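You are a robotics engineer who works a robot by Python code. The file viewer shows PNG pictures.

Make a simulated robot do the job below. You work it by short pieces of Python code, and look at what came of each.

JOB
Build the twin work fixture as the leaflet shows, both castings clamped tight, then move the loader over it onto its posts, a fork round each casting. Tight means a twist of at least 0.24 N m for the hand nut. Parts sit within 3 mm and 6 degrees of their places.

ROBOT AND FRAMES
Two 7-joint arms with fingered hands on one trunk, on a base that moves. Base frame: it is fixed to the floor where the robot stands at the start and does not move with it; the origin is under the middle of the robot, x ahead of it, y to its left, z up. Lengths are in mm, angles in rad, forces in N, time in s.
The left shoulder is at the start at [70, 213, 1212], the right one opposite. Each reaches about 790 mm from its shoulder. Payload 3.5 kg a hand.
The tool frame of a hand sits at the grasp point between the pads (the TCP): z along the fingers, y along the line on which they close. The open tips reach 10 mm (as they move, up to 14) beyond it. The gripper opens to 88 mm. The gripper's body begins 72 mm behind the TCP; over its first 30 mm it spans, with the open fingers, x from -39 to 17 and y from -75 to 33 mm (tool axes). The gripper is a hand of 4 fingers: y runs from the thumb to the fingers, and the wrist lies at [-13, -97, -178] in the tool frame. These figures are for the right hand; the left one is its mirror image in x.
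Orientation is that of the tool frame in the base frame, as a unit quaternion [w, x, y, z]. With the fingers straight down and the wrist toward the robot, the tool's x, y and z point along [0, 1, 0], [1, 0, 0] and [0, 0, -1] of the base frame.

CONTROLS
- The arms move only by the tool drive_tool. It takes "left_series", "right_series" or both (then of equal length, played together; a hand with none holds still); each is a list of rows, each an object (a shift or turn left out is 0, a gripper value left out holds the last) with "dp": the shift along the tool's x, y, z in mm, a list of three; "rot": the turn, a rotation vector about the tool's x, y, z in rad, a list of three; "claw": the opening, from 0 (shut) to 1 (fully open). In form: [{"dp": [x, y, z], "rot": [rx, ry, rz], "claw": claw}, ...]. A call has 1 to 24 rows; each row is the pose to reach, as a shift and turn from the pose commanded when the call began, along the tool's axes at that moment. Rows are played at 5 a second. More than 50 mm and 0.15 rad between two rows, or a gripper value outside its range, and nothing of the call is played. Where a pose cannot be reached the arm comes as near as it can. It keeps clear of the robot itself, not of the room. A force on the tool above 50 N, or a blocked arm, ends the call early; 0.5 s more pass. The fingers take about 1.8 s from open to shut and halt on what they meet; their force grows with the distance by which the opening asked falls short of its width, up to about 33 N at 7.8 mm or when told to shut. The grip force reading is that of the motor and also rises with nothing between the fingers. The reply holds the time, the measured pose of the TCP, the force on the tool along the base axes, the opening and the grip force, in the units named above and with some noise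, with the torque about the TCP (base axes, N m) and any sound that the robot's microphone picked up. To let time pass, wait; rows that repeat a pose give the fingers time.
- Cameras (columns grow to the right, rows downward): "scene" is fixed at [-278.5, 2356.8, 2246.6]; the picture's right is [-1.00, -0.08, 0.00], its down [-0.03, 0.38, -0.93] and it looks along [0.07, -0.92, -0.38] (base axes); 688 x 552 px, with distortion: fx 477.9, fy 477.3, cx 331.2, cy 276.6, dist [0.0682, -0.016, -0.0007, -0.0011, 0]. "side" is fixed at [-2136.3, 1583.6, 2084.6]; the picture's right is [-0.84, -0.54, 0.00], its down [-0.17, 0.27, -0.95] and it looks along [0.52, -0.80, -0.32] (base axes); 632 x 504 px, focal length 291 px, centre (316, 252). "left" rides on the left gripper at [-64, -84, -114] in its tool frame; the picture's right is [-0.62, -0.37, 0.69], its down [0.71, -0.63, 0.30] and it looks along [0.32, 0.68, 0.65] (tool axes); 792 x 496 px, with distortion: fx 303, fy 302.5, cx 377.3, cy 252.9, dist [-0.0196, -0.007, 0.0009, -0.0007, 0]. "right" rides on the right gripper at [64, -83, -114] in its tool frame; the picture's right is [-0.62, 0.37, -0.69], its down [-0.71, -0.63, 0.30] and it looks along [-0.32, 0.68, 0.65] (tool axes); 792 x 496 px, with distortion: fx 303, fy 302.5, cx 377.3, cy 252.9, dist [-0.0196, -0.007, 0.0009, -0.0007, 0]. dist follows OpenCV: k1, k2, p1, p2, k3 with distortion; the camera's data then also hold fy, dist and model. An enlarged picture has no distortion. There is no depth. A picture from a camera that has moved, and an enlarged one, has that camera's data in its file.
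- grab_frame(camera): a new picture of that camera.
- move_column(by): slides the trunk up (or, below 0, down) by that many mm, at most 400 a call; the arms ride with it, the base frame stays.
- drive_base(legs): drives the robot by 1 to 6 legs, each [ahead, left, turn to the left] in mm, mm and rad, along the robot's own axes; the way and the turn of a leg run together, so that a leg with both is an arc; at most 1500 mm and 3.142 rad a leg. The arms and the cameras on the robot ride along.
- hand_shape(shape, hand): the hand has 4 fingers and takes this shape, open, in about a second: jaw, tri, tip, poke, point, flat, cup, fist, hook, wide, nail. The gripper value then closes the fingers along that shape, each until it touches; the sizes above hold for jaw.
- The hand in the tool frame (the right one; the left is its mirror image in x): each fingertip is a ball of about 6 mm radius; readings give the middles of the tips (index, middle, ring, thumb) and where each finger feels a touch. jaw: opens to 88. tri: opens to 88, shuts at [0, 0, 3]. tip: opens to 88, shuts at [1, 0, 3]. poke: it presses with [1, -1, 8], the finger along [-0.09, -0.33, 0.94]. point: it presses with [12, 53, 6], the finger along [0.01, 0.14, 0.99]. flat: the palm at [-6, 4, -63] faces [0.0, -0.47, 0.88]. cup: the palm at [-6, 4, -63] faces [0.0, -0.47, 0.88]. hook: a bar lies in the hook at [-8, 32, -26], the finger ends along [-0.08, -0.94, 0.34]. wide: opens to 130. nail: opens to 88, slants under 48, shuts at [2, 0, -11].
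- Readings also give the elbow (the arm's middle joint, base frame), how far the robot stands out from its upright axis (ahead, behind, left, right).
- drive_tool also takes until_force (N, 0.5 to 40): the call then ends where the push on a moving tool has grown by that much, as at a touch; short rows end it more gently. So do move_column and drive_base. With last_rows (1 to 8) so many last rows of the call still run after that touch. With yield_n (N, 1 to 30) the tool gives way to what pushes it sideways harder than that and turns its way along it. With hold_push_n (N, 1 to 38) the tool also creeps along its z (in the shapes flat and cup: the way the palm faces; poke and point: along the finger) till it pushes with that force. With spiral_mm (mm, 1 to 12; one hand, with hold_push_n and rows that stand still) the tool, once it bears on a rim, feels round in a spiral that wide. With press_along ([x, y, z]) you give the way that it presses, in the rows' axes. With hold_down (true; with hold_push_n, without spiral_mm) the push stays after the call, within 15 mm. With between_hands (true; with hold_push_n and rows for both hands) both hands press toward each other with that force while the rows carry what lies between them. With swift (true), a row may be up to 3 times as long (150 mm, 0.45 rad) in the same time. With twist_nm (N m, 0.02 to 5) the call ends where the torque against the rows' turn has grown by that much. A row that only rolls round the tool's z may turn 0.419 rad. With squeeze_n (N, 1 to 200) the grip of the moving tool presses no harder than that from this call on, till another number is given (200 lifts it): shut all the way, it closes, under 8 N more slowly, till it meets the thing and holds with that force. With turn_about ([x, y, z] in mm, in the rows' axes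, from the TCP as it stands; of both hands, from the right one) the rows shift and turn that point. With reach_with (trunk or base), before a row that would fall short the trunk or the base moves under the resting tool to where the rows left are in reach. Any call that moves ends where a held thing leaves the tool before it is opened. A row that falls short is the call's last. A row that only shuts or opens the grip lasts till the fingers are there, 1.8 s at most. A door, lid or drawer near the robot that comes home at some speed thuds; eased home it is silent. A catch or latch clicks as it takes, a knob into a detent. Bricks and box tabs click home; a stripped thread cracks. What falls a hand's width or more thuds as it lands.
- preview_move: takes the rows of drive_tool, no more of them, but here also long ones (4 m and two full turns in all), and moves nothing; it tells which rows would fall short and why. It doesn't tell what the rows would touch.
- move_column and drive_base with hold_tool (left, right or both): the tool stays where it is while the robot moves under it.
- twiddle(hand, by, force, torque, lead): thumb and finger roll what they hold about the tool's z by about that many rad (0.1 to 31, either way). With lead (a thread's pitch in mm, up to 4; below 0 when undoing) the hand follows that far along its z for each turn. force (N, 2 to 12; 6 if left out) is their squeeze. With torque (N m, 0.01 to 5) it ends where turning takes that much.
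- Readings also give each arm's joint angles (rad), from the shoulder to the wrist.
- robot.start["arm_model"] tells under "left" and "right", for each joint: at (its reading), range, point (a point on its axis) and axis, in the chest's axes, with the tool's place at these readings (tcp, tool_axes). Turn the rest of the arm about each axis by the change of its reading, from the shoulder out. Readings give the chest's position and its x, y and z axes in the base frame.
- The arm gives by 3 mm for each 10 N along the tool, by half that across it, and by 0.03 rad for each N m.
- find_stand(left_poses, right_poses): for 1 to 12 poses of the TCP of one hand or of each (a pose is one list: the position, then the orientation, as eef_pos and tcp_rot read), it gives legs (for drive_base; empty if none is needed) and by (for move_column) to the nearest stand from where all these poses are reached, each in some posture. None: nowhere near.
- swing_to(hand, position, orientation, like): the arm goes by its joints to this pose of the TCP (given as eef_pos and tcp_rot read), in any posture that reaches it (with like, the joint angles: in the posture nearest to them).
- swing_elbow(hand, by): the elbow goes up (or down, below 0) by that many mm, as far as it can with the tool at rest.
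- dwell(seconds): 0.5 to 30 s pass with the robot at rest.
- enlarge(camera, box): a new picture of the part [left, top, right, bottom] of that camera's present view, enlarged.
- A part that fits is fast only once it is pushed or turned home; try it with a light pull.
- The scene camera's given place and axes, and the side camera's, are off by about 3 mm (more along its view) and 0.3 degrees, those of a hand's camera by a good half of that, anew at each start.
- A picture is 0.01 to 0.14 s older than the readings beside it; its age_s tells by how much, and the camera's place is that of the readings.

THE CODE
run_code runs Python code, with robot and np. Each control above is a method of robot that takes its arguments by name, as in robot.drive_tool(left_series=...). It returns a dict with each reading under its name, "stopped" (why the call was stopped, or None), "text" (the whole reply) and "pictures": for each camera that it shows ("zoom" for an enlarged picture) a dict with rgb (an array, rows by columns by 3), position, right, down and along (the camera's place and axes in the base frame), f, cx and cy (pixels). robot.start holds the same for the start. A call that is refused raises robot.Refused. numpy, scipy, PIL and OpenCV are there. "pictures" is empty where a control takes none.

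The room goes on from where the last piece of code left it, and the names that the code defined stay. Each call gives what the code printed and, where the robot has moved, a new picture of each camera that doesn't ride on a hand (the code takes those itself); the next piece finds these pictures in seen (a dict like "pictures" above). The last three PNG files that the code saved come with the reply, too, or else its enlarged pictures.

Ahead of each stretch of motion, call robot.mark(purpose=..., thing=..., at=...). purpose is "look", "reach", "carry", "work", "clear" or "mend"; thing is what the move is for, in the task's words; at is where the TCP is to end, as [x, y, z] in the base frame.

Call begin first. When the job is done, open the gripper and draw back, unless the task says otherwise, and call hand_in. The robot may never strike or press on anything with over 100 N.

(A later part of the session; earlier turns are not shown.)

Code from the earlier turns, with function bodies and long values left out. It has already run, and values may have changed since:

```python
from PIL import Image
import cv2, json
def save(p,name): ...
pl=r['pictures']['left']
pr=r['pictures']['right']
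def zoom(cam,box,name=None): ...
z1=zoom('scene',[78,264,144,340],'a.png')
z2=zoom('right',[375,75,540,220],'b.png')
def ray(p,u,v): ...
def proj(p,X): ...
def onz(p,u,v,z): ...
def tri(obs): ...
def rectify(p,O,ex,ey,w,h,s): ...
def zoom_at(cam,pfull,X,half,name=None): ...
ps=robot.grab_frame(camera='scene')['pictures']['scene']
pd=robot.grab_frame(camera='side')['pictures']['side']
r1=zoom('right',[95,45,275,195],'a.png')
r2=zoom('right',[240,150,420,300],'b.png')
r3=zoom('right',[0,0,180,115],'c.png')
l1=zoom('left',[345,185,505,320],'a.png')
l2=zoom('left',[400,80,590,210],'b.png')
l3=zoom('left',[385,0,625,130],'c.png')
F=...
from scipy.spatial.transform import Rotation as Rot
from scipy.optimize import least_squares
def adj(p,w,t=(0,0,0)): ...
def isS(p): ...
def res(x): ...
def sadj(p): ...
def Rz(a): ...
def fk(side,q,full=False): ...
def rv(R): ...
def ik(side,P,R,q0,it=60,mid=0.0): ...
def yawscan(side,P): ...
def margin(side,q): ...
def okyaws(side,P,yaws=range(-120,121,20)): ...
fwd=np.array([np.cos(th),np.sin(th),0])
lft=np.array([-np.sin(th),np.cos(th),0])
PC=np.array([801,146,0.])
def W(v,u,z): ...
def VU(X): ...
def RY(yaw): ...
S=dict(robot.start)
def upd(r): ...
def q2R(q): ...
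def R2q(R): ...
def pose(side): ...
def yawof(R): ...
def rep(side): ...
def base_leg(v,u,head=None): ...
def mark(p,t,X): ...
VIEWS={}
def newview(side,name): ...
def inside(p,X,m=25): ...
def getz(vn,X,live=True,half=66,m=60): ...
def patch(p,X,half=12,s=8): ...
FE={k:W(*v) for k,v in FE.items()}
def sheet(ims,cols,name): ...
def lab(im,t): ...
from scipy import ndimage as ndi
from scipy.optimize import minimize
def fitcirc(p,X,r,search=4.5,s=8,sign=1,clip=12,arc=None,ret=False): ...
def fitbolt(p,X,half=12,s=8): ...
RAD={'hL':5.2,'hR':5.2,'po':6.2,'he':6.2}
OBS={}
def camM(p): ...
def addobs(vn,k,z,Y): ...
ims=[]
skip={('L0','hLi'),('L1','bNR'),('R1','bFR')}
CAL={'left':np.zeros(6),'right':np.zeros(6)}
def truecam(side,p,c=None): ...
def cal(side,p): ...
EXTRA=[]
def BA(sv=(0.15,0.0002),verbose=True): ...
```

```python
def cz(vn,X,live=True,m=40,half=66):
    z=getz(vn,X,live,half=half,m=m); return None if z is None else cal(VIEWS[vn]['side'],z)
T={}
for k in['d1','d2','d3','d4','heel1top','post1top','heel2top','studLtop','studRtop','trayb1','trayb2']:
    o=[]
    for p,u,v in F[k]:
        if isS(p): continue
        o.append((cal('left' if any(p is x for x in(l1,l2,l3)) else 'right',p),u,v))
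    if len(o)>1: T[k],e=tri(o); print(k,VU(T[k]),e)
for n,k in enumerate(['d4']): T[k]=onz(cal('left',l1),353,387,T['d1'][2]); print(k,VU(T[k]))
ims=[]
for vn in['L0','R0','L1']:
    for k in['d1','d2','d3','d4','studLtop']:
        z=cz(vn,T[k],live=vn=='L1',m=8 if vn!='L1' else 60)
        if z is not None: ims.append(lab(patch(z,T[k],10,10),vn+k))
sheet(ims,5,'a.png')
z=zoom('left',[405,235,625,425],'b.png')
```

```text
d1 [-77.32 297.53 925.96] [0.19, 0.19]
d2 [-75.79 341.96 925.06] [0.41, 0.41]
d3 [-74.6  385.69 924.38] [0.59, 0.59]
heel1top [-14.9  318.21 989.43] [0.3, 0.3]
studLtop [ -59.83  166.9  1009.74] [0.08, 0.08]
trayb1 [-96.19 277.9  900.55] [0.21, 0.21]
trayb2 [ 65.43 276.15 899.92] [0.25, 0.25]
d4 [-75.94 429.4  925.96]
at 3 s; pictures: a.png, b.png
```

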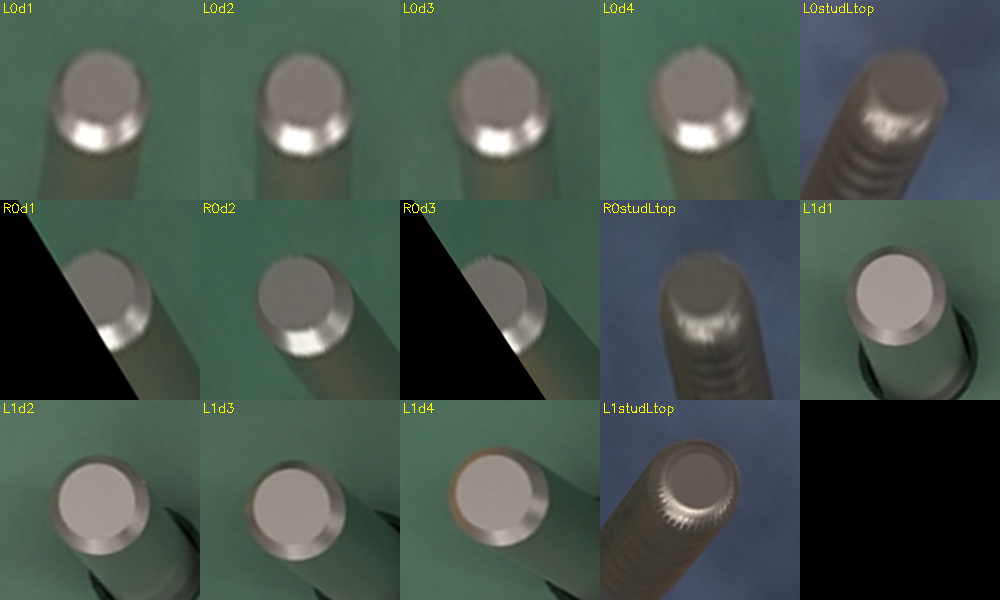

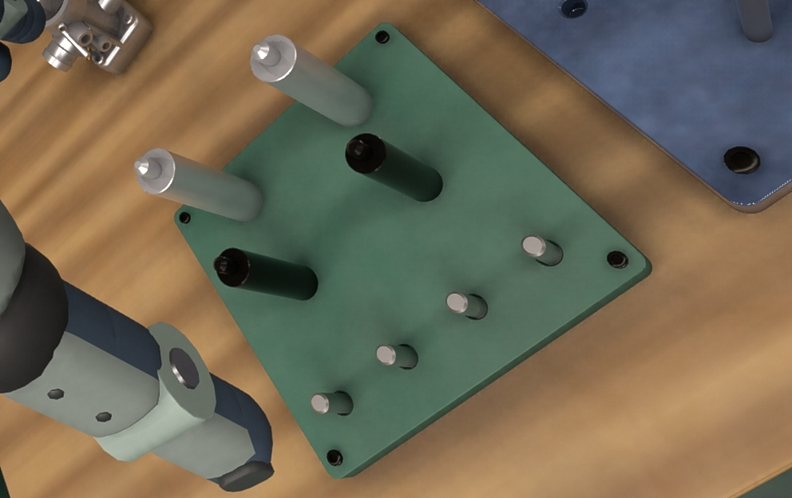

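```python
from scipy.spatial.transform import Slerp
for k in['d1','d2','d3','d4']:
    FE[k]=T[k].copy()
    for vn in['L0','R0','L1']:
        if vn=='R0' and k!='d2': continue
        z=getz(vn,T[k],live=False,m=10); zc=cal(VIEWS[vn]['side'],z)
        Y,rr,sc,im=fitcirc(zc,T[k],3.8,search=2.5,sign=0); addobs(vn,k,zc,Y)
FE['studL']=T['studLtop'].copy()
for vn in['L0','R0','L1']:
    zc=cz(vn,T['studLtop'],live=False,m=10)
    dv,du={'L0':(1.2,-0.5),'R0':(1.3,-.1),'L1':(1.8,0.3)}[vn]; addobs(vn,'studL',zc,T['studLtop']+fwd*dv+lft*du)
BA(verbose=False)
for k in['d1','d2','d3','d4','studL']: print(k,VU(FE[k]))
MOUNT={'left':[],'right':[]}
def addmount(side,p,PR):
    P,R=PR; MOUNT[side].append(np.concatenate([R.T@(p['position']-P),rv(R.T@camM(p))]))
for V in VIEWS.values(): addmount(V['side'],V['full'],V['tcp'])
CAM={}
def sense(side,add=True):
    p=robot.grab_frame(camera=side)['pictures'][side]; CAM[side]=p
    if add and sense.t.get(side)!=S['clock']: addmount(side,p,pose(side)); sense.t[side]=S['clock']
    return tcp_of(side,p)
sense.t={'left':S['clock'],'right':S['clock']}
def tcp_of(side,p):
    m=np.mean(MOUNT[side],0); R=camM(p)@Rot.from_rotvec(m[3:]).as_matrix().T; return p['position']-R@m[:3],R
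def curve(P0,R0,wps,blend=60):
    Ps=[P0]+[np.array(w[0],float) for w in wps]; Rs=[R0]+[w[1] for w in wps]
    Q=np.array([np.concatenate([p,rv(r@R0.T)*300]) for p,r in zip(Ps,Rs)])
    pts=[Q[0]]
    for i in range(1,len(Q)-1):
        a=Q[i-1]-Q[i]; b=Q[i+1]-Q[i]; la,lb=np.linalg.norm(a),np.linalg.norm(b)
        bl=wps[i-1][2] if len(wps[i-1])>2 else blend
        A_=Q[i]+a*min(bl/max(la,1e-6),.5); B_=Q[i]+b*min(bl/max(lb,1e-6),.5)
        for t in np.linspace(0,1,12): pts.append((1-t)**2*A_+2*t*(1-t)*Q[i]+t*t*B_)
    pts.append(Q[-1]); pts=np.array(pts); d=np.diff(pts,axis=0)
    ds=np.maximum(np.linalg.norm(d[:,:3],axis=1),np.linalg.norm(d[:,3:],axis=1)*1.08)+1e-9
    return pts,np.concatenate([[0],np.cumsum(ds)])
def ease(n):
    w=np.minimum(1,np.minimum((np.arange(n)+1)/2.2,(n-np.arange(n))/2.8)); return np.cumsum(w)/w.sum()
def nrows(L,step):
    n=1
    while np.diff(np.concatenate([[0],ease(n)])).max()*L>step: n+=1
    return n
def mkrows(side,wps,claw=None,step=46,n=None,blend=60,cspan=(0,1),PR=None):
    P0,R0=sense(side) if PR is None else PR; pts,s=curve(P0,R0,wps,blend)
    n=n or nrows(s[-1],step); rows=[]; c0=S[side+'_grip_width']/88
    for j,f in enumerate(ease(n)):
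        q=np.array([np.interp(f*s[-1],s,pts[:,i]) for i in range(6)])
        row={'dp':[float(x) for x in R0.T@(q[:3]-P0)],'rot':[float(x) for x in R0.T@q[3:]/300]}
        if claw is not None:
            g=np.clip(((j+1)/n-cspan[0])/(cspan[1]-cspan[0]),0,1)
            if g>0: row['claw']=float(np.clip(c0+(claw-c0)*g,0,1))
        rows.append(row)
    return rows
def go(side,wps,claw=None,step=46,blend=60,cspan=(0,1),pre=True,**kw):
    rows=mkrows(side,wps,claw,step,None,blend,cspan); assert len(rows)<=24,len(rows)
    if pre:
        pv=robot.preview_move(**{side+'_series':rows})
        if not okprev(pv): print('PREVIEW:',pv['text']); raise RuntimeError('preview')
    r=upd(robot.drive_tool(**{side+'_series':rows},**kw)); show(side,r); return r
def show(side,r):
    P,R=sense(side)
    print('%s vuz'%side,VU(P),'yaw %.1f'%yawof(R),'tilt',np.degrees([R[:,2]@fwd,R[:,2]@lft]),'F',VU(np.array(S[side+'_wrist_force'])+PC),'M',S[side+'_moment'],'w',S[side+'_grip_width'],'gf',S[side+'_finger_force'],'stop:',r['stopped'],'t',S['clock'])
    for k,v in r.items():
        if k not in robot.start and k!='pictures': print('   ',k,':',v)
wl=[(W(VU(FE['d1'])[0],VU(FE['d1'])[1],985),RY(-35))]; wr=[(W(40,-450,1130),RY(-20))]
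rr_=mkrows('right',wr); rl_=mkrows('left',wl,claw=.4,n=len(rr_)); print(len(rr_))
pv=robot.preview_move(left_series=rl_,right_series=rr_); print(pv)
```

```text
cost 29.779426175110956 n 60 rms mm 0.08674206659381992 worst [('L0', 'studL', np.float64(0.25)), ('L1', 'bFr', np.float64(0.17)), ('L1', 'bFL', np.float64(0.17)), ('R0', 'bNl', np.float64(0.16))]
L [-0.44  2.42 -0.89 -1.98 -0.56 -0.7 ] [1.04 1.02 1.08 1.34 1.09 1.19]
R [-1.42  0.81  2.67 -0.82  0.67  1.79] [1.18 0.92 1.12 1.32 1.4  1.37]
d1 [-76.44 297.93 926.21]
d2 [-75.98 341.71 925.97]
d3 [-75.05 385.8  925.53]
d4 [-75.21 429.74 926.51]
studL [ -57.73  166.62 1008.87]
11
{'stopped': None, 'text': 'every row is in reach\nleft fingertips at the last pose, as now bent (base frame): [[684.0, 388.0, 985.0], [689.0, 401.0, 984.0], [694.0, 415.0, 987.0], [591.0, 423.0, 986.0]]\nright fingertips at the last pose, as now bent (base frame): [[1019.0, -270.0, 1129.0], [1019.0, -284.0, 1128.0], [1019.0, -298.0, 1131.0], [920.0, -271.0, 1130.0]]', 'every row is in reach': '', 'left fingertips at the last pose, as now bent (base frame)': [[684.0, 388.0, 985.0], [689.0, 401.0, 984.0], [694.0, 415.0, 987.0], [591.0, 423.0, 986.0]], 'right fingertips at the last pose, as now bent (base frame)': [[1019.0, -270.0, 1129.0], [1019.0, -284.0, 1128.0], [1019.0, -298.0, 1131.0], [920.0, -271.0, 1130.0]], 'pictures': {}}
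at 3 s; pictures: scene, side
```

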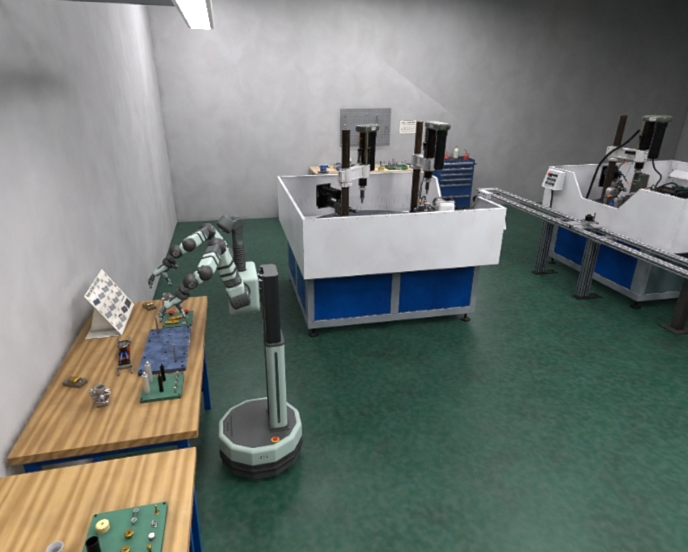

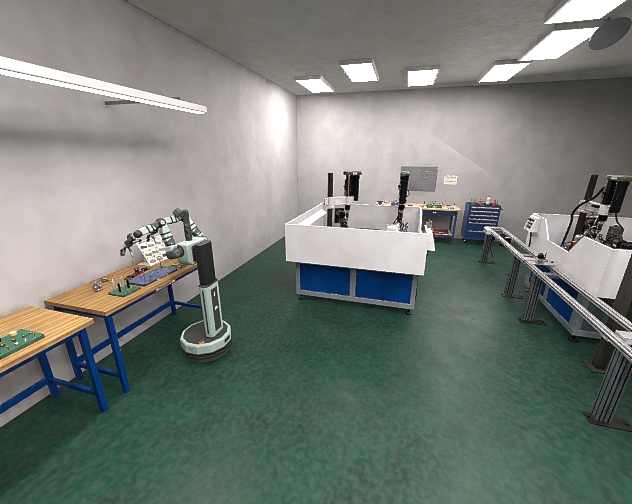

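```python
def okprev(pv): return pv['text'].startswith('every row is in reach')
def go2(wl,wr,cl=None,cr=None,step=46,**kw):
    n=max(len(mkrows('left',wl,step=step)),len(mkrows('right',wr,step=step)))
    a=mkrows('left',wl,cl,n=n); b=mkrows('right',wr,cr,n=n)
    pv=robot.preview_move(left_series=a,right_series=b)
    if not okprev(pv): print(pv['text']); raise RuntimeError('preview')
    r=upd(robot.drive_tool(left_series=a,right_series=b,**kw)); show('left',r); show('right',r); return r
mark('reach','dowel',FE['d1']-[0,0,8])
r=upd(robot.hand_shape(shape='tri',hand='left')); print(S['left_fingertips'])
X=FE['d1'].copy(); X[2]=1005
r=go2([(X,RY(-35))],wr,cl=.36)
print(S['left_fingertips'],S['left_joint angles'],S['right_joint angles'])
V=newview('left','L2'); save(V['full'],'a.png'); V=newview('right','R2'); save(V['full'],'b.png')
def szoom(X,half=45,name=None,cam='scene'):
    z=zoom_at(cam,sadj(ps) if cam=='scene' else pd,X,half,name); return sadj(z) if cam=='scene' else z
_=szoom(X+[0,0,20],45,'c.png')
```

```text
[[-7.3, 49.2, 2.3], [6.8, 50.2, 2.7], [21.2, -6.0, -43.8], [-0.1, -49.3, 0.7]]
left vuz [ -77.09  298.64 1005.29] yaw -35.0 tilt [-0.04  0.09] F [-0.65  0.62  0.5 ] M [-0.04, 0.02, -0.01] w 31.7 gf 0.1 stop: None t 7.5
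    left joints allow a turn about the tool's z of : [2.793, -1.222]
    right joints allow a turn about the tool's z of : [1.745, -2.967]
right vuz [  40.22 -452.86 1131.84] yaw -19.9 tilt [-0.03 -0.15] F [-0.13  0.25  0.4 ] M [-0.01, 0.0, 0.0] w 87.2 gf 0.1 stop: None t 7.5
    left joints allow a turn about the tool's z of : [2.793, -1.222]
    right joints allow a turn about the tool's z of : [1.745, -2.967]
[[-6.9, 22.9, 2.9], [7.0, 21.7, 3.1], [20.8, -5.3, -46.4], [0.1, -22.0, 1.9]] [2.386, 0.288, -0.993, 2.007, -1.162, -0.182, -1.131] [2.679, 0.904, 0.634, 1.866, 1.136, 0.002, -0.44]
at 7 s; pictures: scene, side, a.png, b.png, c.png
```

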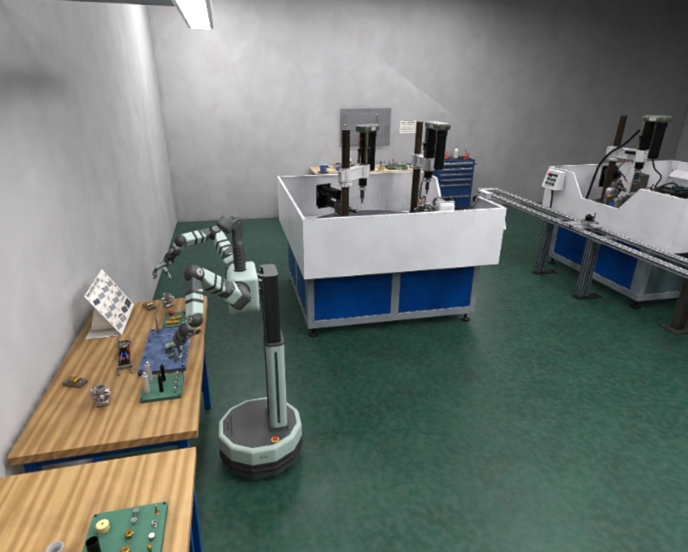

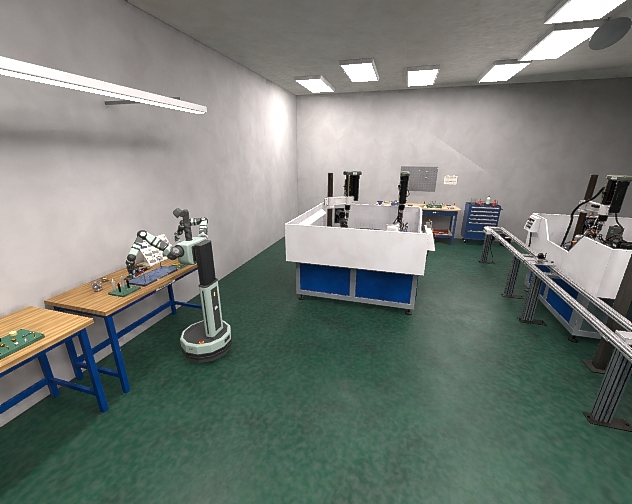

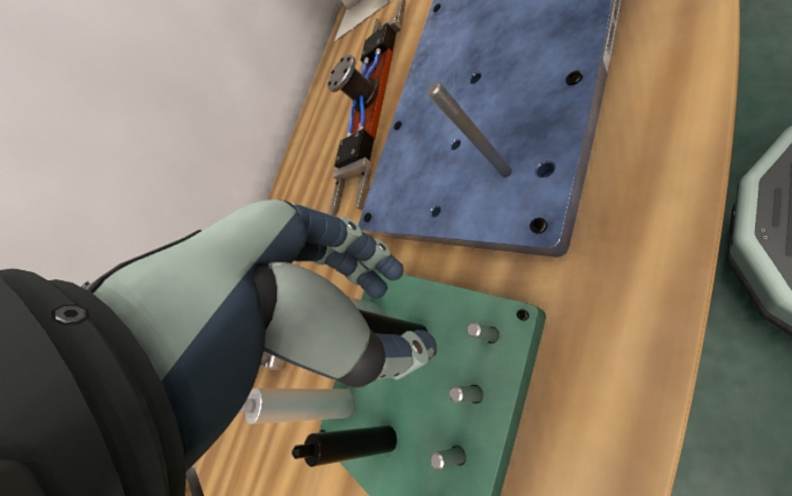

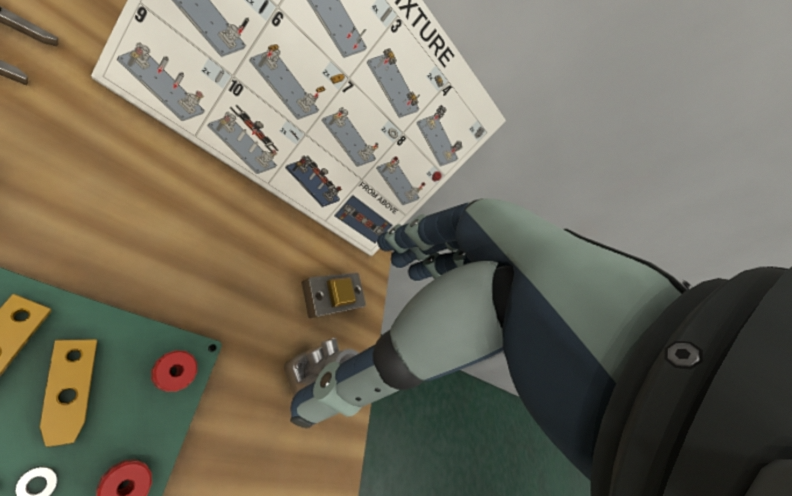

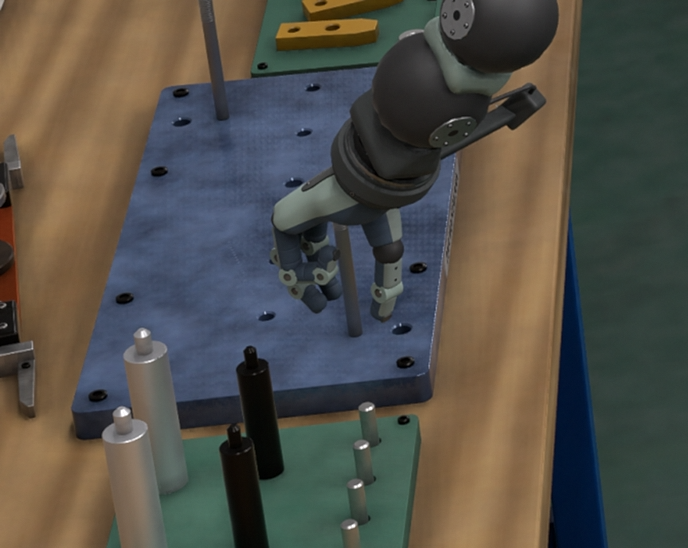

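```python
pR2=VIEWS['R2']['full']
A2=tri([(cal('right',z2),408,24),(sadj(z1),155,232)])[0]; B2=tri([(cal('right',z2),649,368),(sadj(z1),277,37)])[0]; C2=tri([(cal('right',z2),134,318),(sadj(z1),417,514)])[0]
ex=(B2-A2)/np.linalg.norm(B2-A2); ey=(C2-A2)/np.linalg.norm(C2-A2); print(VU(A2),VU(B2),VU(C2))
def panel(i,j,s=11):
    O=A2+ex*(4+i*101)+ey*(30+j*87)
    pz=cal('right',zoom_at('right',pR2,O+ex*50+ey*48,70)); return cv2.convertScaleAbs(rectify(pz,O+ey*10,ex,ey,104,72,s),alpha=1.25)
Image.fromarray(np.vstack([panel(3,0),panel(2,1)])).save('a.png')
Image.fromarray(np.vstack([panel(2,2),panel(3,2)])).save('b.png')
Image.fromarray(np.vstack([panel(1,1),panel(1,2)])).save('c.png')
```

```text
[ 415.89 -233.49 1144.7 ] [ 412.03 -652.67 1145.13] [ 266.31 -229.71  885.33]
at 7 s; pictures: a.png, b.png, c.png
```

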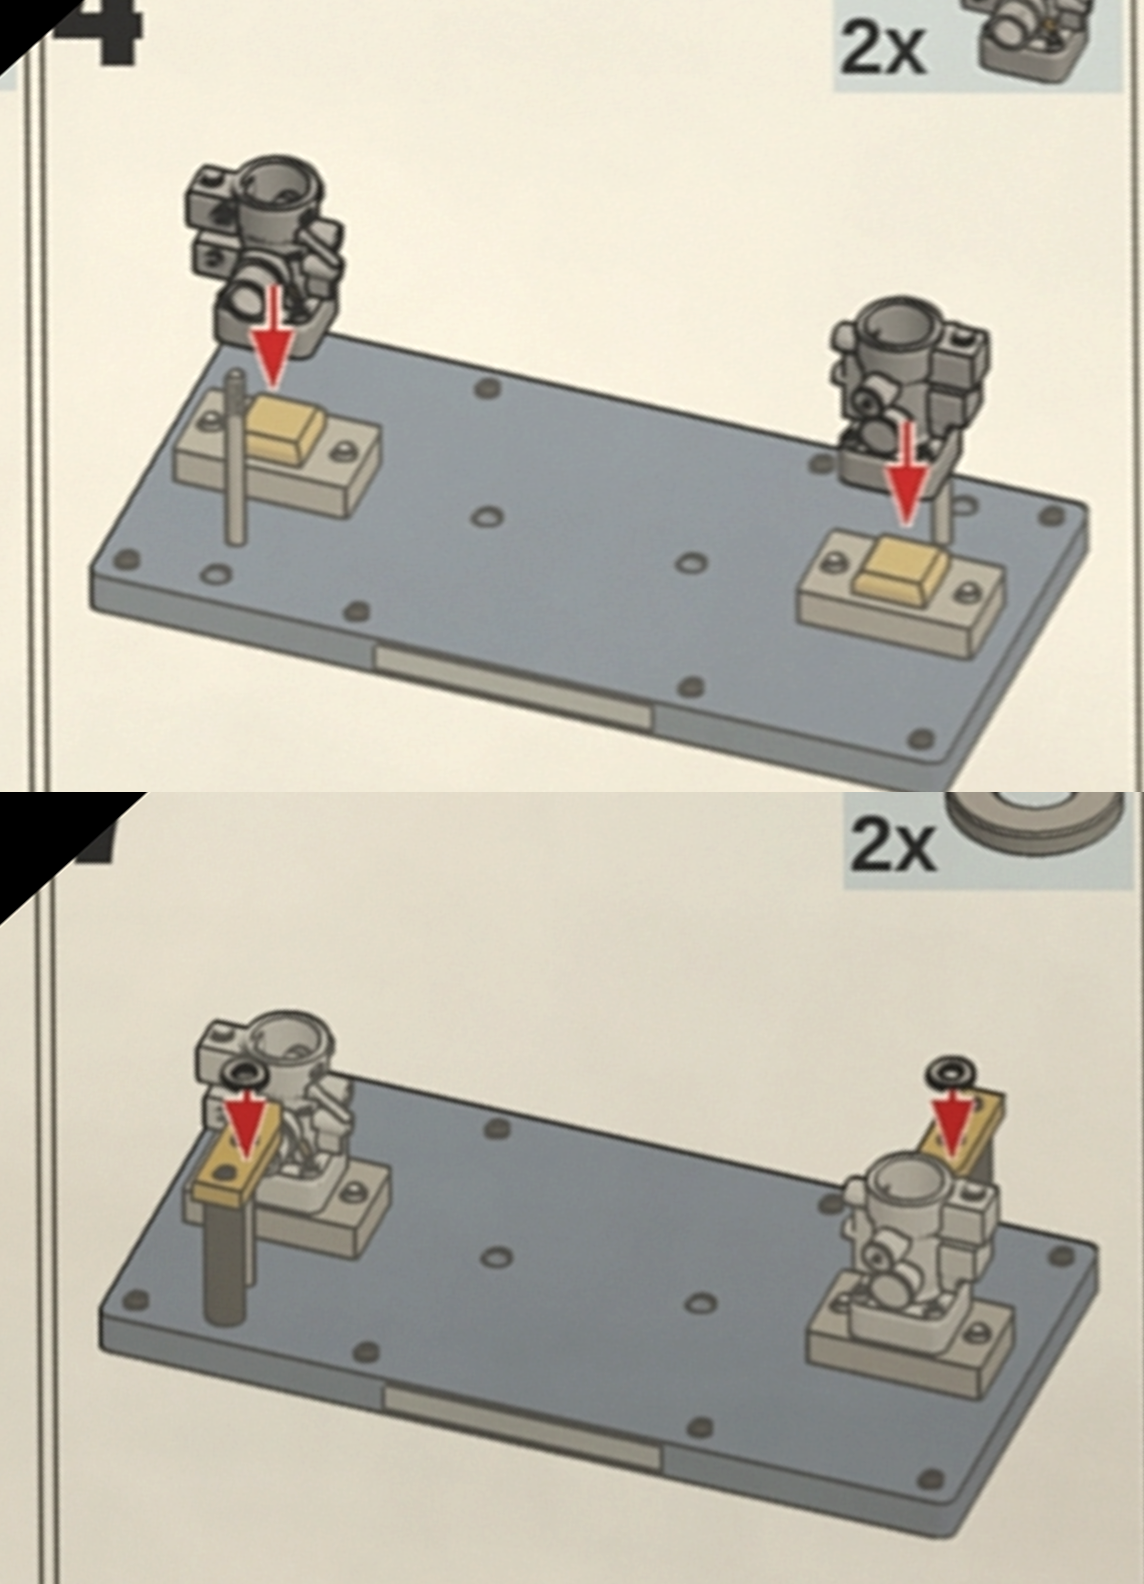

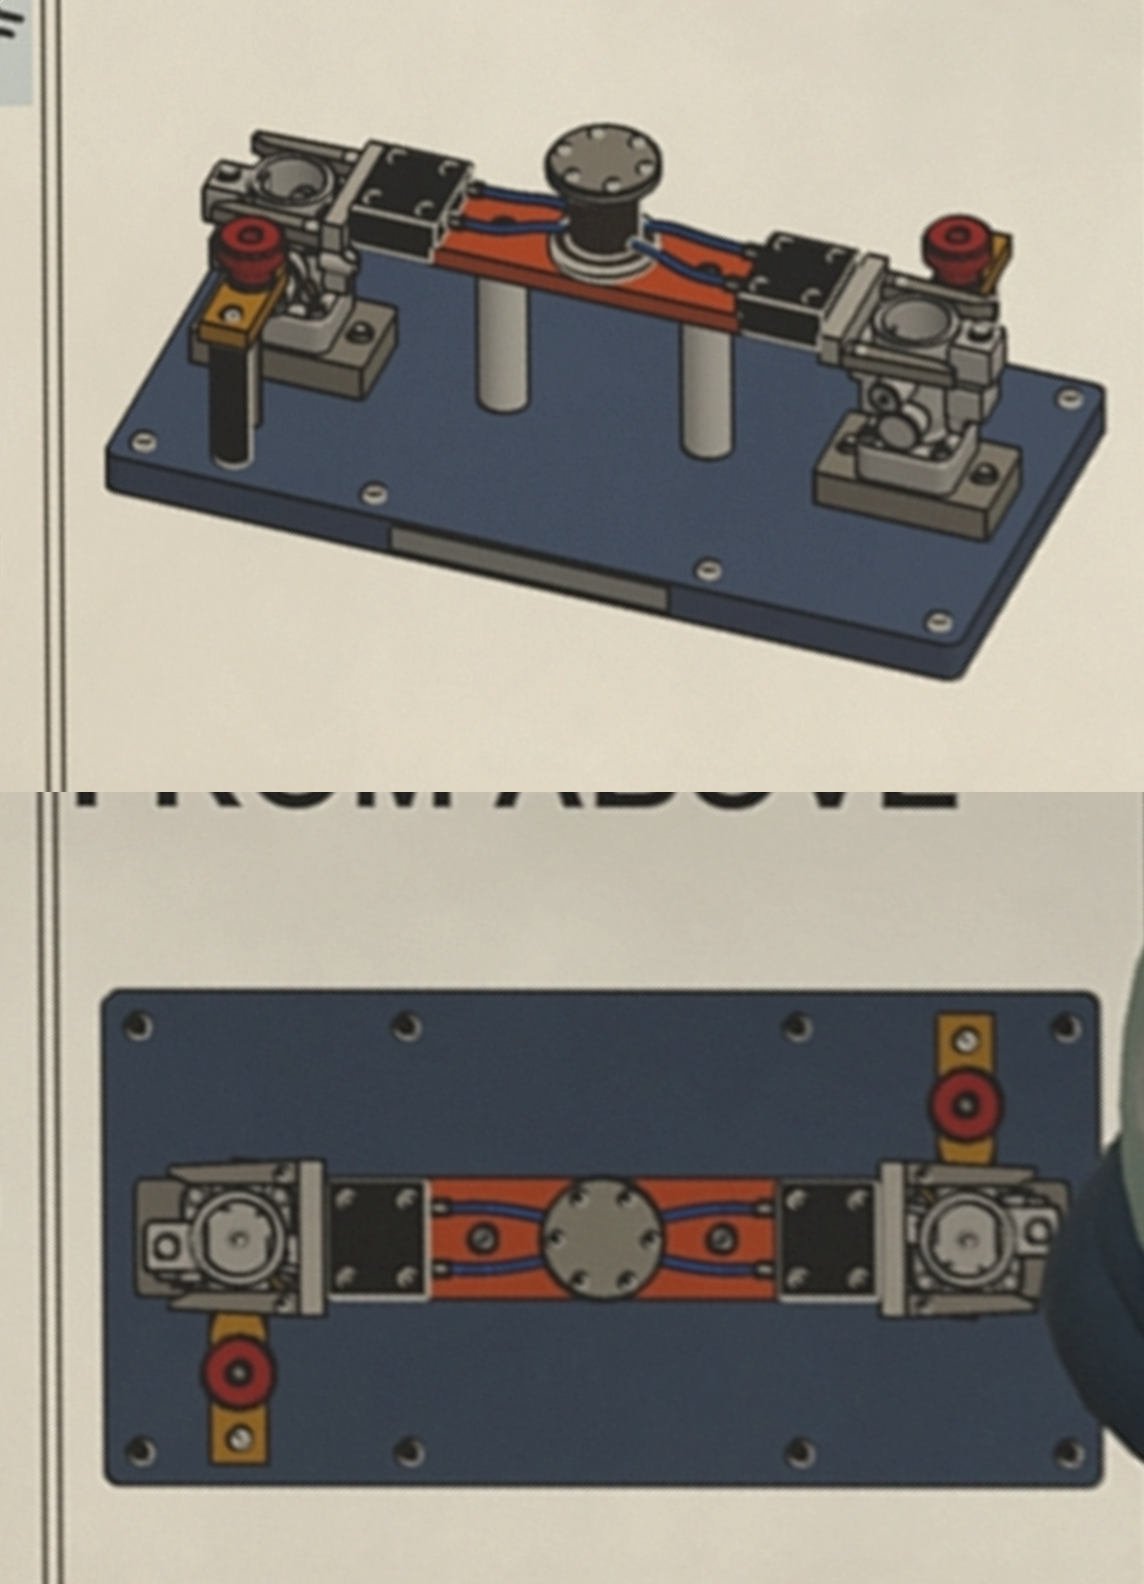

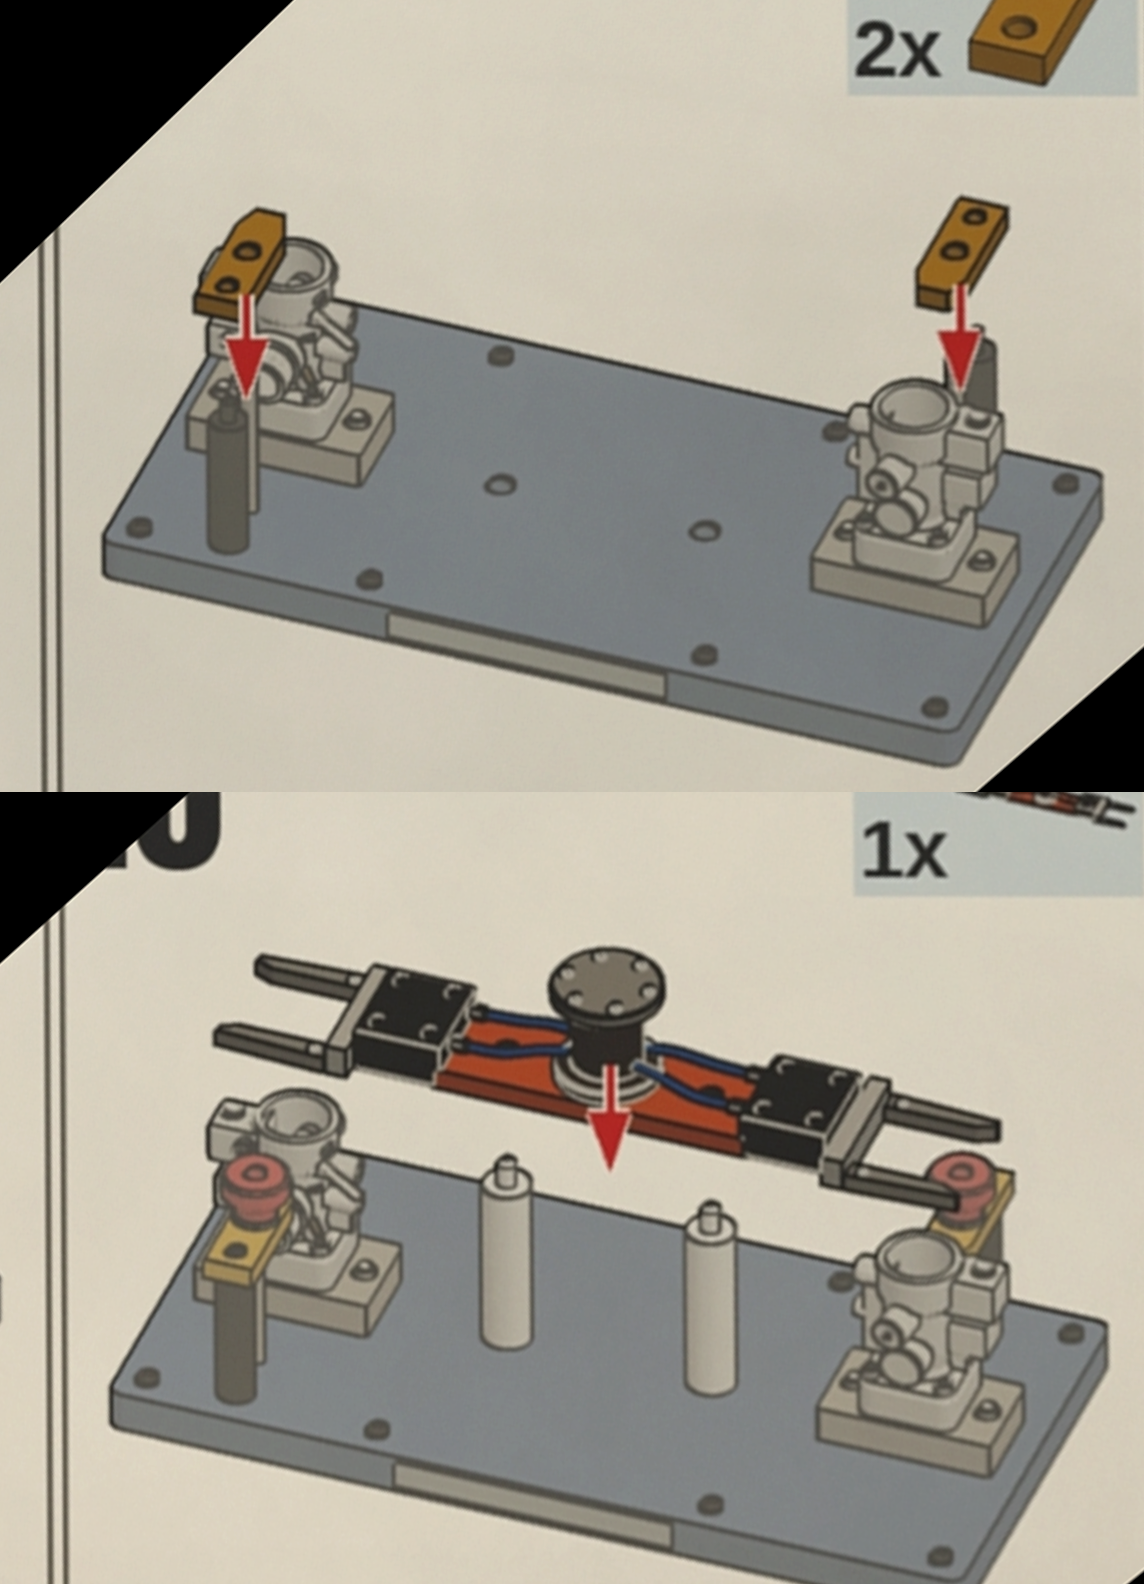

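```python
def observe(vn,keys,name='a.png',search=2.5):
    ims=[]; side=VIEWS[vn]['side']
    for k in keys:
        X=FE[k]; zc=cz(vn,X,m=70)
        if zc is None or not inside(zc,X,25): continue
        if k[0]=='b' or k[:2]=='tb':
            o=fitbolt(zc,X)
            if o is None: continue
        elif k[0] in 'dD': o=fitcirc(zc,X,3.8,search=search,sign=0)
        else: o=fitcirc(zc,X,RAD[k[:2]],search=search)
        Y,rr,sc,im=o; d=VU(Y)-VU(X)
        ok=np.linalg.norm(d)<3 and (k[0]!='b' or 5.6<rr<7.2)
        if ok: addobs(vn,k,zc,Y)
        ims.append(lab(cv2.resize(im,(165,165)),'%s %.1f %.1f %s'%(k,d[0],d[1],'' if ok else 'X')))
    if ims and name: sheet(ims,8,name)
observe('L2',['hLo','hLi','postL','heelL','bNL','bFL','bNl','bFl','bFr','d1','d2','d3'])
BA()
print(np.mean(MOUNT['left'],0),np.std(MOUNT['left'],0))
```

```text
cost 48.58797895785674 n 71 rms mm 0.10615140176502455 worst [('L0', 'studL', np.float64(0.26)), ('L1', 'd3', np.float64(0.26)), ('L0', 'd3', np.float64(0.22)), ('L2', 'postL', np.float64(0.21))]
L [-0.97  1.41 -1.65 -2.2  -1.15  0.12] [0.7  0.73 0.87 1.02 0.63 1.  ]
R [-0.46  0.6   1.92 -0.6  -0.65  2.49] [0.9  0.82 0.96 1.08 0.82 1.05]
  L0 [-0.26 -0.17 -0.12 -0.11  0.13  0.19]
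  R0 [-0.1   0.16 -0.04  0.16  0.11  0.1 ]
  L1 [ 0.19  0.07 -0.09 -0.06 -0.19 -0.29]
  R1 [ 0.1  -0.16  0.04 -0.16 -0.11 -0.08]
  L2 [0.04 0.1  0.23 0.17 0.03 0.05]
  hLo [  5.65 202.4  901.39] [0.54 0.52 1.43]
  hLi [  5.07 130.53 901.39] [0.58 0.55 1.43]
  postL [  4.38  53.57 901.39] [0.63 0.58 1.43]
  postR [  3.31 -56.29 901.38] [0.72 0.64 1.43]
  hRi [   2.54 -133.26  901.39] [0.79 0.69 1.43]
  hRo [   1.83 -205.21  901.39] [0.86 0.75 1.43]
  heelL [-86.51 167.22 901.39] [0.54 0.54 1.43]
  heelR [  94.03 -169.96  901.39] [0.87 0.71 1.43]
  bNL [-91.99 213.18 903.71] [0.52 0.52 1.43]
  bFL [103.79 211.53 903.68] [0.57 0.53 1.43]
  bNl [-93.08  89.24 903.74] [0.59 0.58 1.43]
  bFl [102.68  87.6  903.7 ] [0.65 0.58 1.43]
  bNr [-94.88 -90.42 903.72] [0.73 0.67 1.43]
  bFr [100.93 -92.18 903.7 ] [0.8  0.66 1.44]
  bNR [ -95.96 -214.24  903.71] [0.92 0.79 1.44]
  bFR [  99.86 -216.27  903.71] [1.05 0.78 1.44]
  d1 [-75.4  298.05 926.73] [0.55 0.49 1.5 ]
  d2 [-75.05 341.87 926.63] [0.52 0.49 1.47]
  d3 [-74.32 385.94 926.15] [0.52 0.54 1.48]
  d4 [-74.32 429.78 927.07] [0.53 0.54 1.52]
  studL [ -56.67  167.04 1009.5 ] [0.61 0.52 1.45]
[ -63.3   -82.53 -113.45   -0.79   -0.76   -2.24] [0.85 0.35 0.39 0.   0.   0.  ]
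at 7 s; pictures: a.png
```

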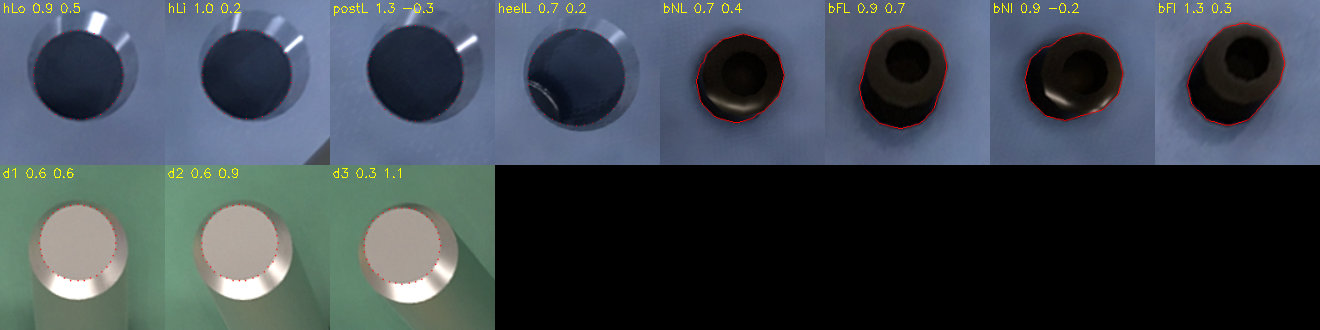

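```python
def drawpts(z,pts,rad=None,col=(255,0,0),im=None):
    im=np.ascontiguousarray(np.asarray(z['rgb']).astype(np.uint8)).copy() if im is None else im
    for X in pts:
        u,v=proj(z,X)[0]; cv2.drawMarker(im,(int(round(u)),int(round(v))),col,cv2.MARKER_CROSS,8,1)
        if rad: cv2.circle(im,(int(round(u)),int(round(v))),int(round(rad*z['f']/((X-z['position'])@z['along']))),col,1)
    return im
def tips(side):
    P,R=sense(side); return P+np.array(S[side+'_fingertips'])@R.T
def hz(side,X,half=66): return cal(side,zoom_at(side,cal(side,CAM[side]),X,half))
P,R=sense('left'); z=hz('left',P,100); Image.fromarray(drawpts(z,tips('left'),6)).save('a.png')
z=szoom(P+[0,0,20],22); Image.fromarray(drawpts(z,tips('left'),6)).save('b.png')
```

```text
at 7 s; pictures: a.png, b.png
```

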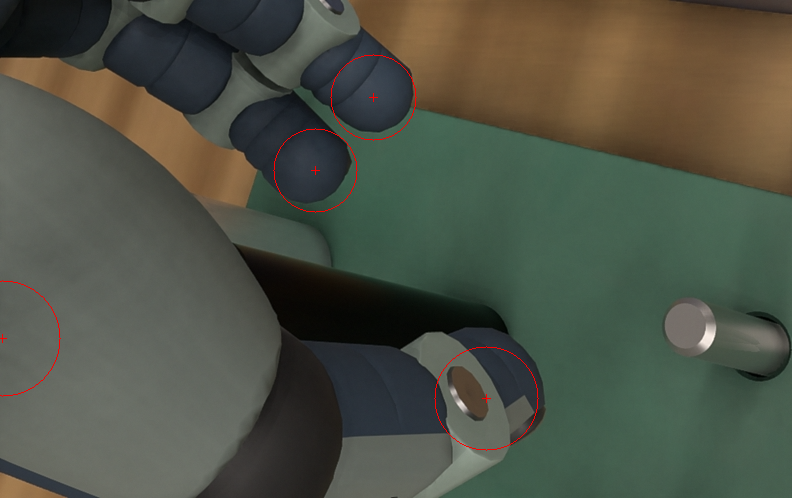

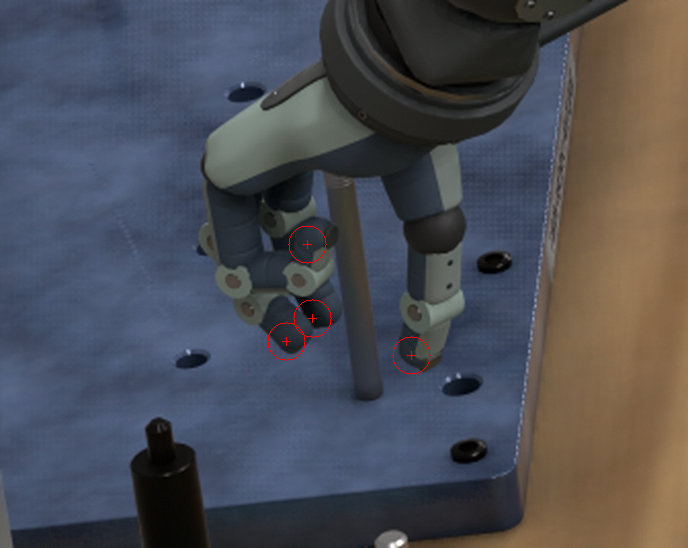

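```python
for s,m in(('left',[-64,-84,-114]),('right',[64,-83,-114])):
    a=np.mean(MOUNT[s],0)[3:]
    for _ in range(4): MOUNT[s].append(np.concatenate([m,a]))
X=FE['d1']-[0,0,5.5]
r=go('left',[(X,RY(-35))],claw=.27,step=30)
print('err',VU(sense('left')[0])-VU(X), S['left_fingertips'])
P,R=sense('left'); z=hz('left',P,100); im=drawpts(z,tips('left'),6); Image.fromarray(drawpts(z,[FE['d1']],3.8,(0,255,0),im)).save('a.png')
_=szoom(P+[0,0,30],25,'b.png')
```

```text
left vuz [-75.65 296.7  922.05] yaw -34.9 tilt [0.01 0.19] F [-0.8   0.46 -0.5 ] M [0.01, 0.02, -0.01] w 21.5 gf 0.1 stop: None t 9.0
    left joints allow a turn about the tool's z of : [2.793, -4.887]
err [-0.26 -1.35  0.81] [[-6.6, 15.6, 2.5], [6.9, 16.3, 3.3], [21.3, -6.1, -46.7], [-0.1, -15.6, 2.2]]
at 9 s; pictures: scene, side, a.png, b.png
```

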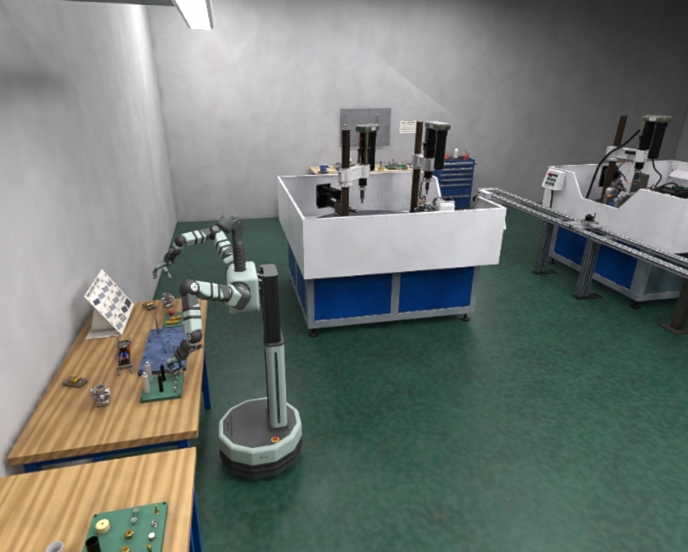

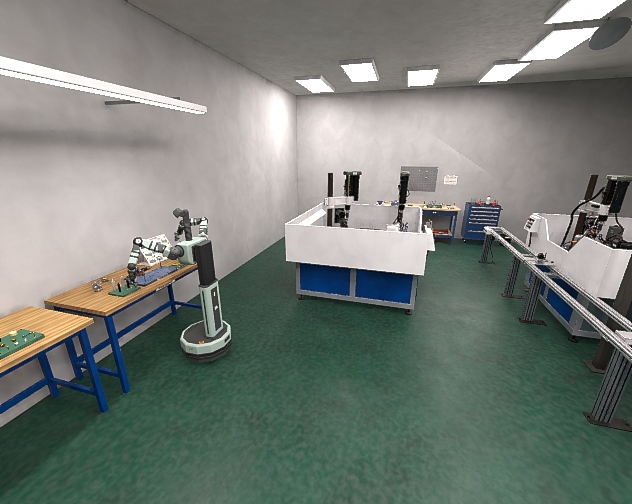

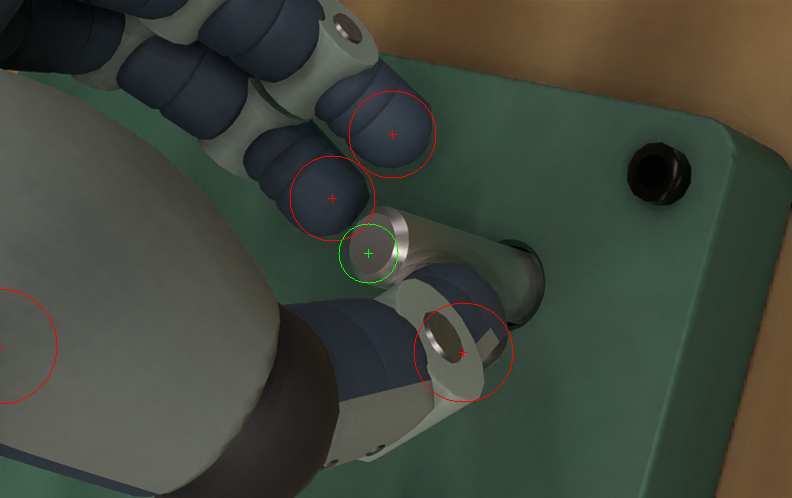

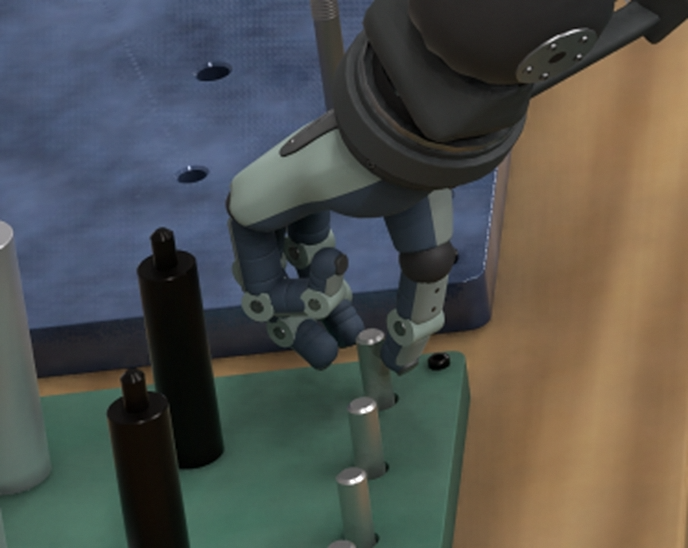

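```python
V=newview('left','L3'); save(V['full'],'b.png')
observe('L3',['hLo','hLi','postL','heelL','bNL','bFL','bNl','bFl','d1','d2','d3'],search=3.5)
print(V['full']['position'],CAM['left']['position'])
BA(sv=(0.8,0.002))
print(np.array(MOUNT['left']))
```

```text
[ 542.5  371.3 1035.7] [ 542.5  371.3 1035.7]
cost 32.97684350565889 n 78 rms mm 0.08809699448459923 worst [('L0', 'd1', np.float64(0.35)), ('L3', 'd1', np.float64(0.27)), ('L1', 'd1', np.float64(0.24)), ('L1', 'd3', np.float64(0.16))]
L [-0.41  1.49 -0.62 -1.66  0.1  -0.73] [1.62 1.48 1.64 1.26 1.12 1.23]
R [-0.17 -0.34  1.55 -0.71  0.39  1.46] [1.9  1.88 1.86 1.3  1.23 1.3 ]
  L0 [-0.83  0.29 -1.01 -0.29 -0.    0.24]
  R0 [-0.46  0.09  0.01  0.31  0.23  0.14]
  L1 [ 0.18 -0.69 -0.74 -0.24  0.   -0.62]
  R1 [ 0.38 -0.24  0.67 -0.48 -0.14  0.16]
  L2 [-0.45 -0.4   1.    0.67 -0.56 -0.12]
  L3 [ 0.92  1.53  0.47 -0.44  0.59  0.31]
  hLo [  4.39 202.92 900.88] [1.29 1.22 1.61]
  hLi [  3.68 130.94 900.89] [1.34 1.23 1.61]
  postL [  2.98  53.91 900.9 ] [1.4  1.26 1.61]
  postR [  1.93 -56.04 900.88] [1.52 1.35 1.61]
  hRi [   1.2  -133.04  900.88] [1.62 1.44 1.61]
  hRo [   0.49 -205.01  900.89] [1.73 1.57 1.61]
  heelL [-87.96 167.74 900.88] [1.21 1.17 1.61]
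  heelR [  92.72 -169.69  900.89] [1.85 1.53 1.61]
  bNL [-93.41 213.76 903.25] [1.19 1.17 1.61]
  bFL [102.5  211.99 903.26] [1.43 1.32 1.61]
  bNl [-94.57  89.7  903.27] [1.26 1.2  1.61]
  bFl [101.32  87.97 903.26] [1.52 1.32 1.61]
  bNr [-96.27 -90.21 903.27] [1.44 1.37 1.61]
  bFr [ 99.58 -91.91 903.25] [1.73 1.44 1.61]
  bNR [ -97.38 -214.15  903.26] [1.64 1.58 1.61]
  bFR [  98.44 -215.99  903.26] [1.99 1.63 1.61]
  d1 [-77.04 298.47 927.15] [1.2  1.19 1.61]
  d2 [-76.45 342.55 926.38] [1.2  1.22 1.6 ]
  d3 [-75.66 386.57 926.01] [1.21 1.26 1.64]
  d4 [-75.74 430.44 926.9 ] [1.24 1.3  1.68]
  studL [ -58.12  167.48 1009.22] [1.23 1.16 1.52]
[[ -63.92  -82.52 -114.09   -0.79   -0.76   -2.24]
 [ -63.    -82.91 -113.38   -0.79   -0.76   -2.24]
 [ -64.23  -82.73 -113.28   -0.79   -0.76   -2.24]
 [ -62.05  -81.97 -113.04   -0.78   -0.76   -2.24]
 [ -64.    -84.   -114.     -0.79   -0.76   -2.24]
 [ -64.    -84.   -114.     -0.79   -0.76   -2.24]
 [ -64.    -84.   -114.     -0.79   -0.76   -2.24]
 [ -64.    -84.   -114.     -0.79   -0.76   -2.24]
 [ -64.22  -82.85 -113.35   -0.78   -0.76   -2.24]]
at 9 s; pictures: b.png, a.png
```

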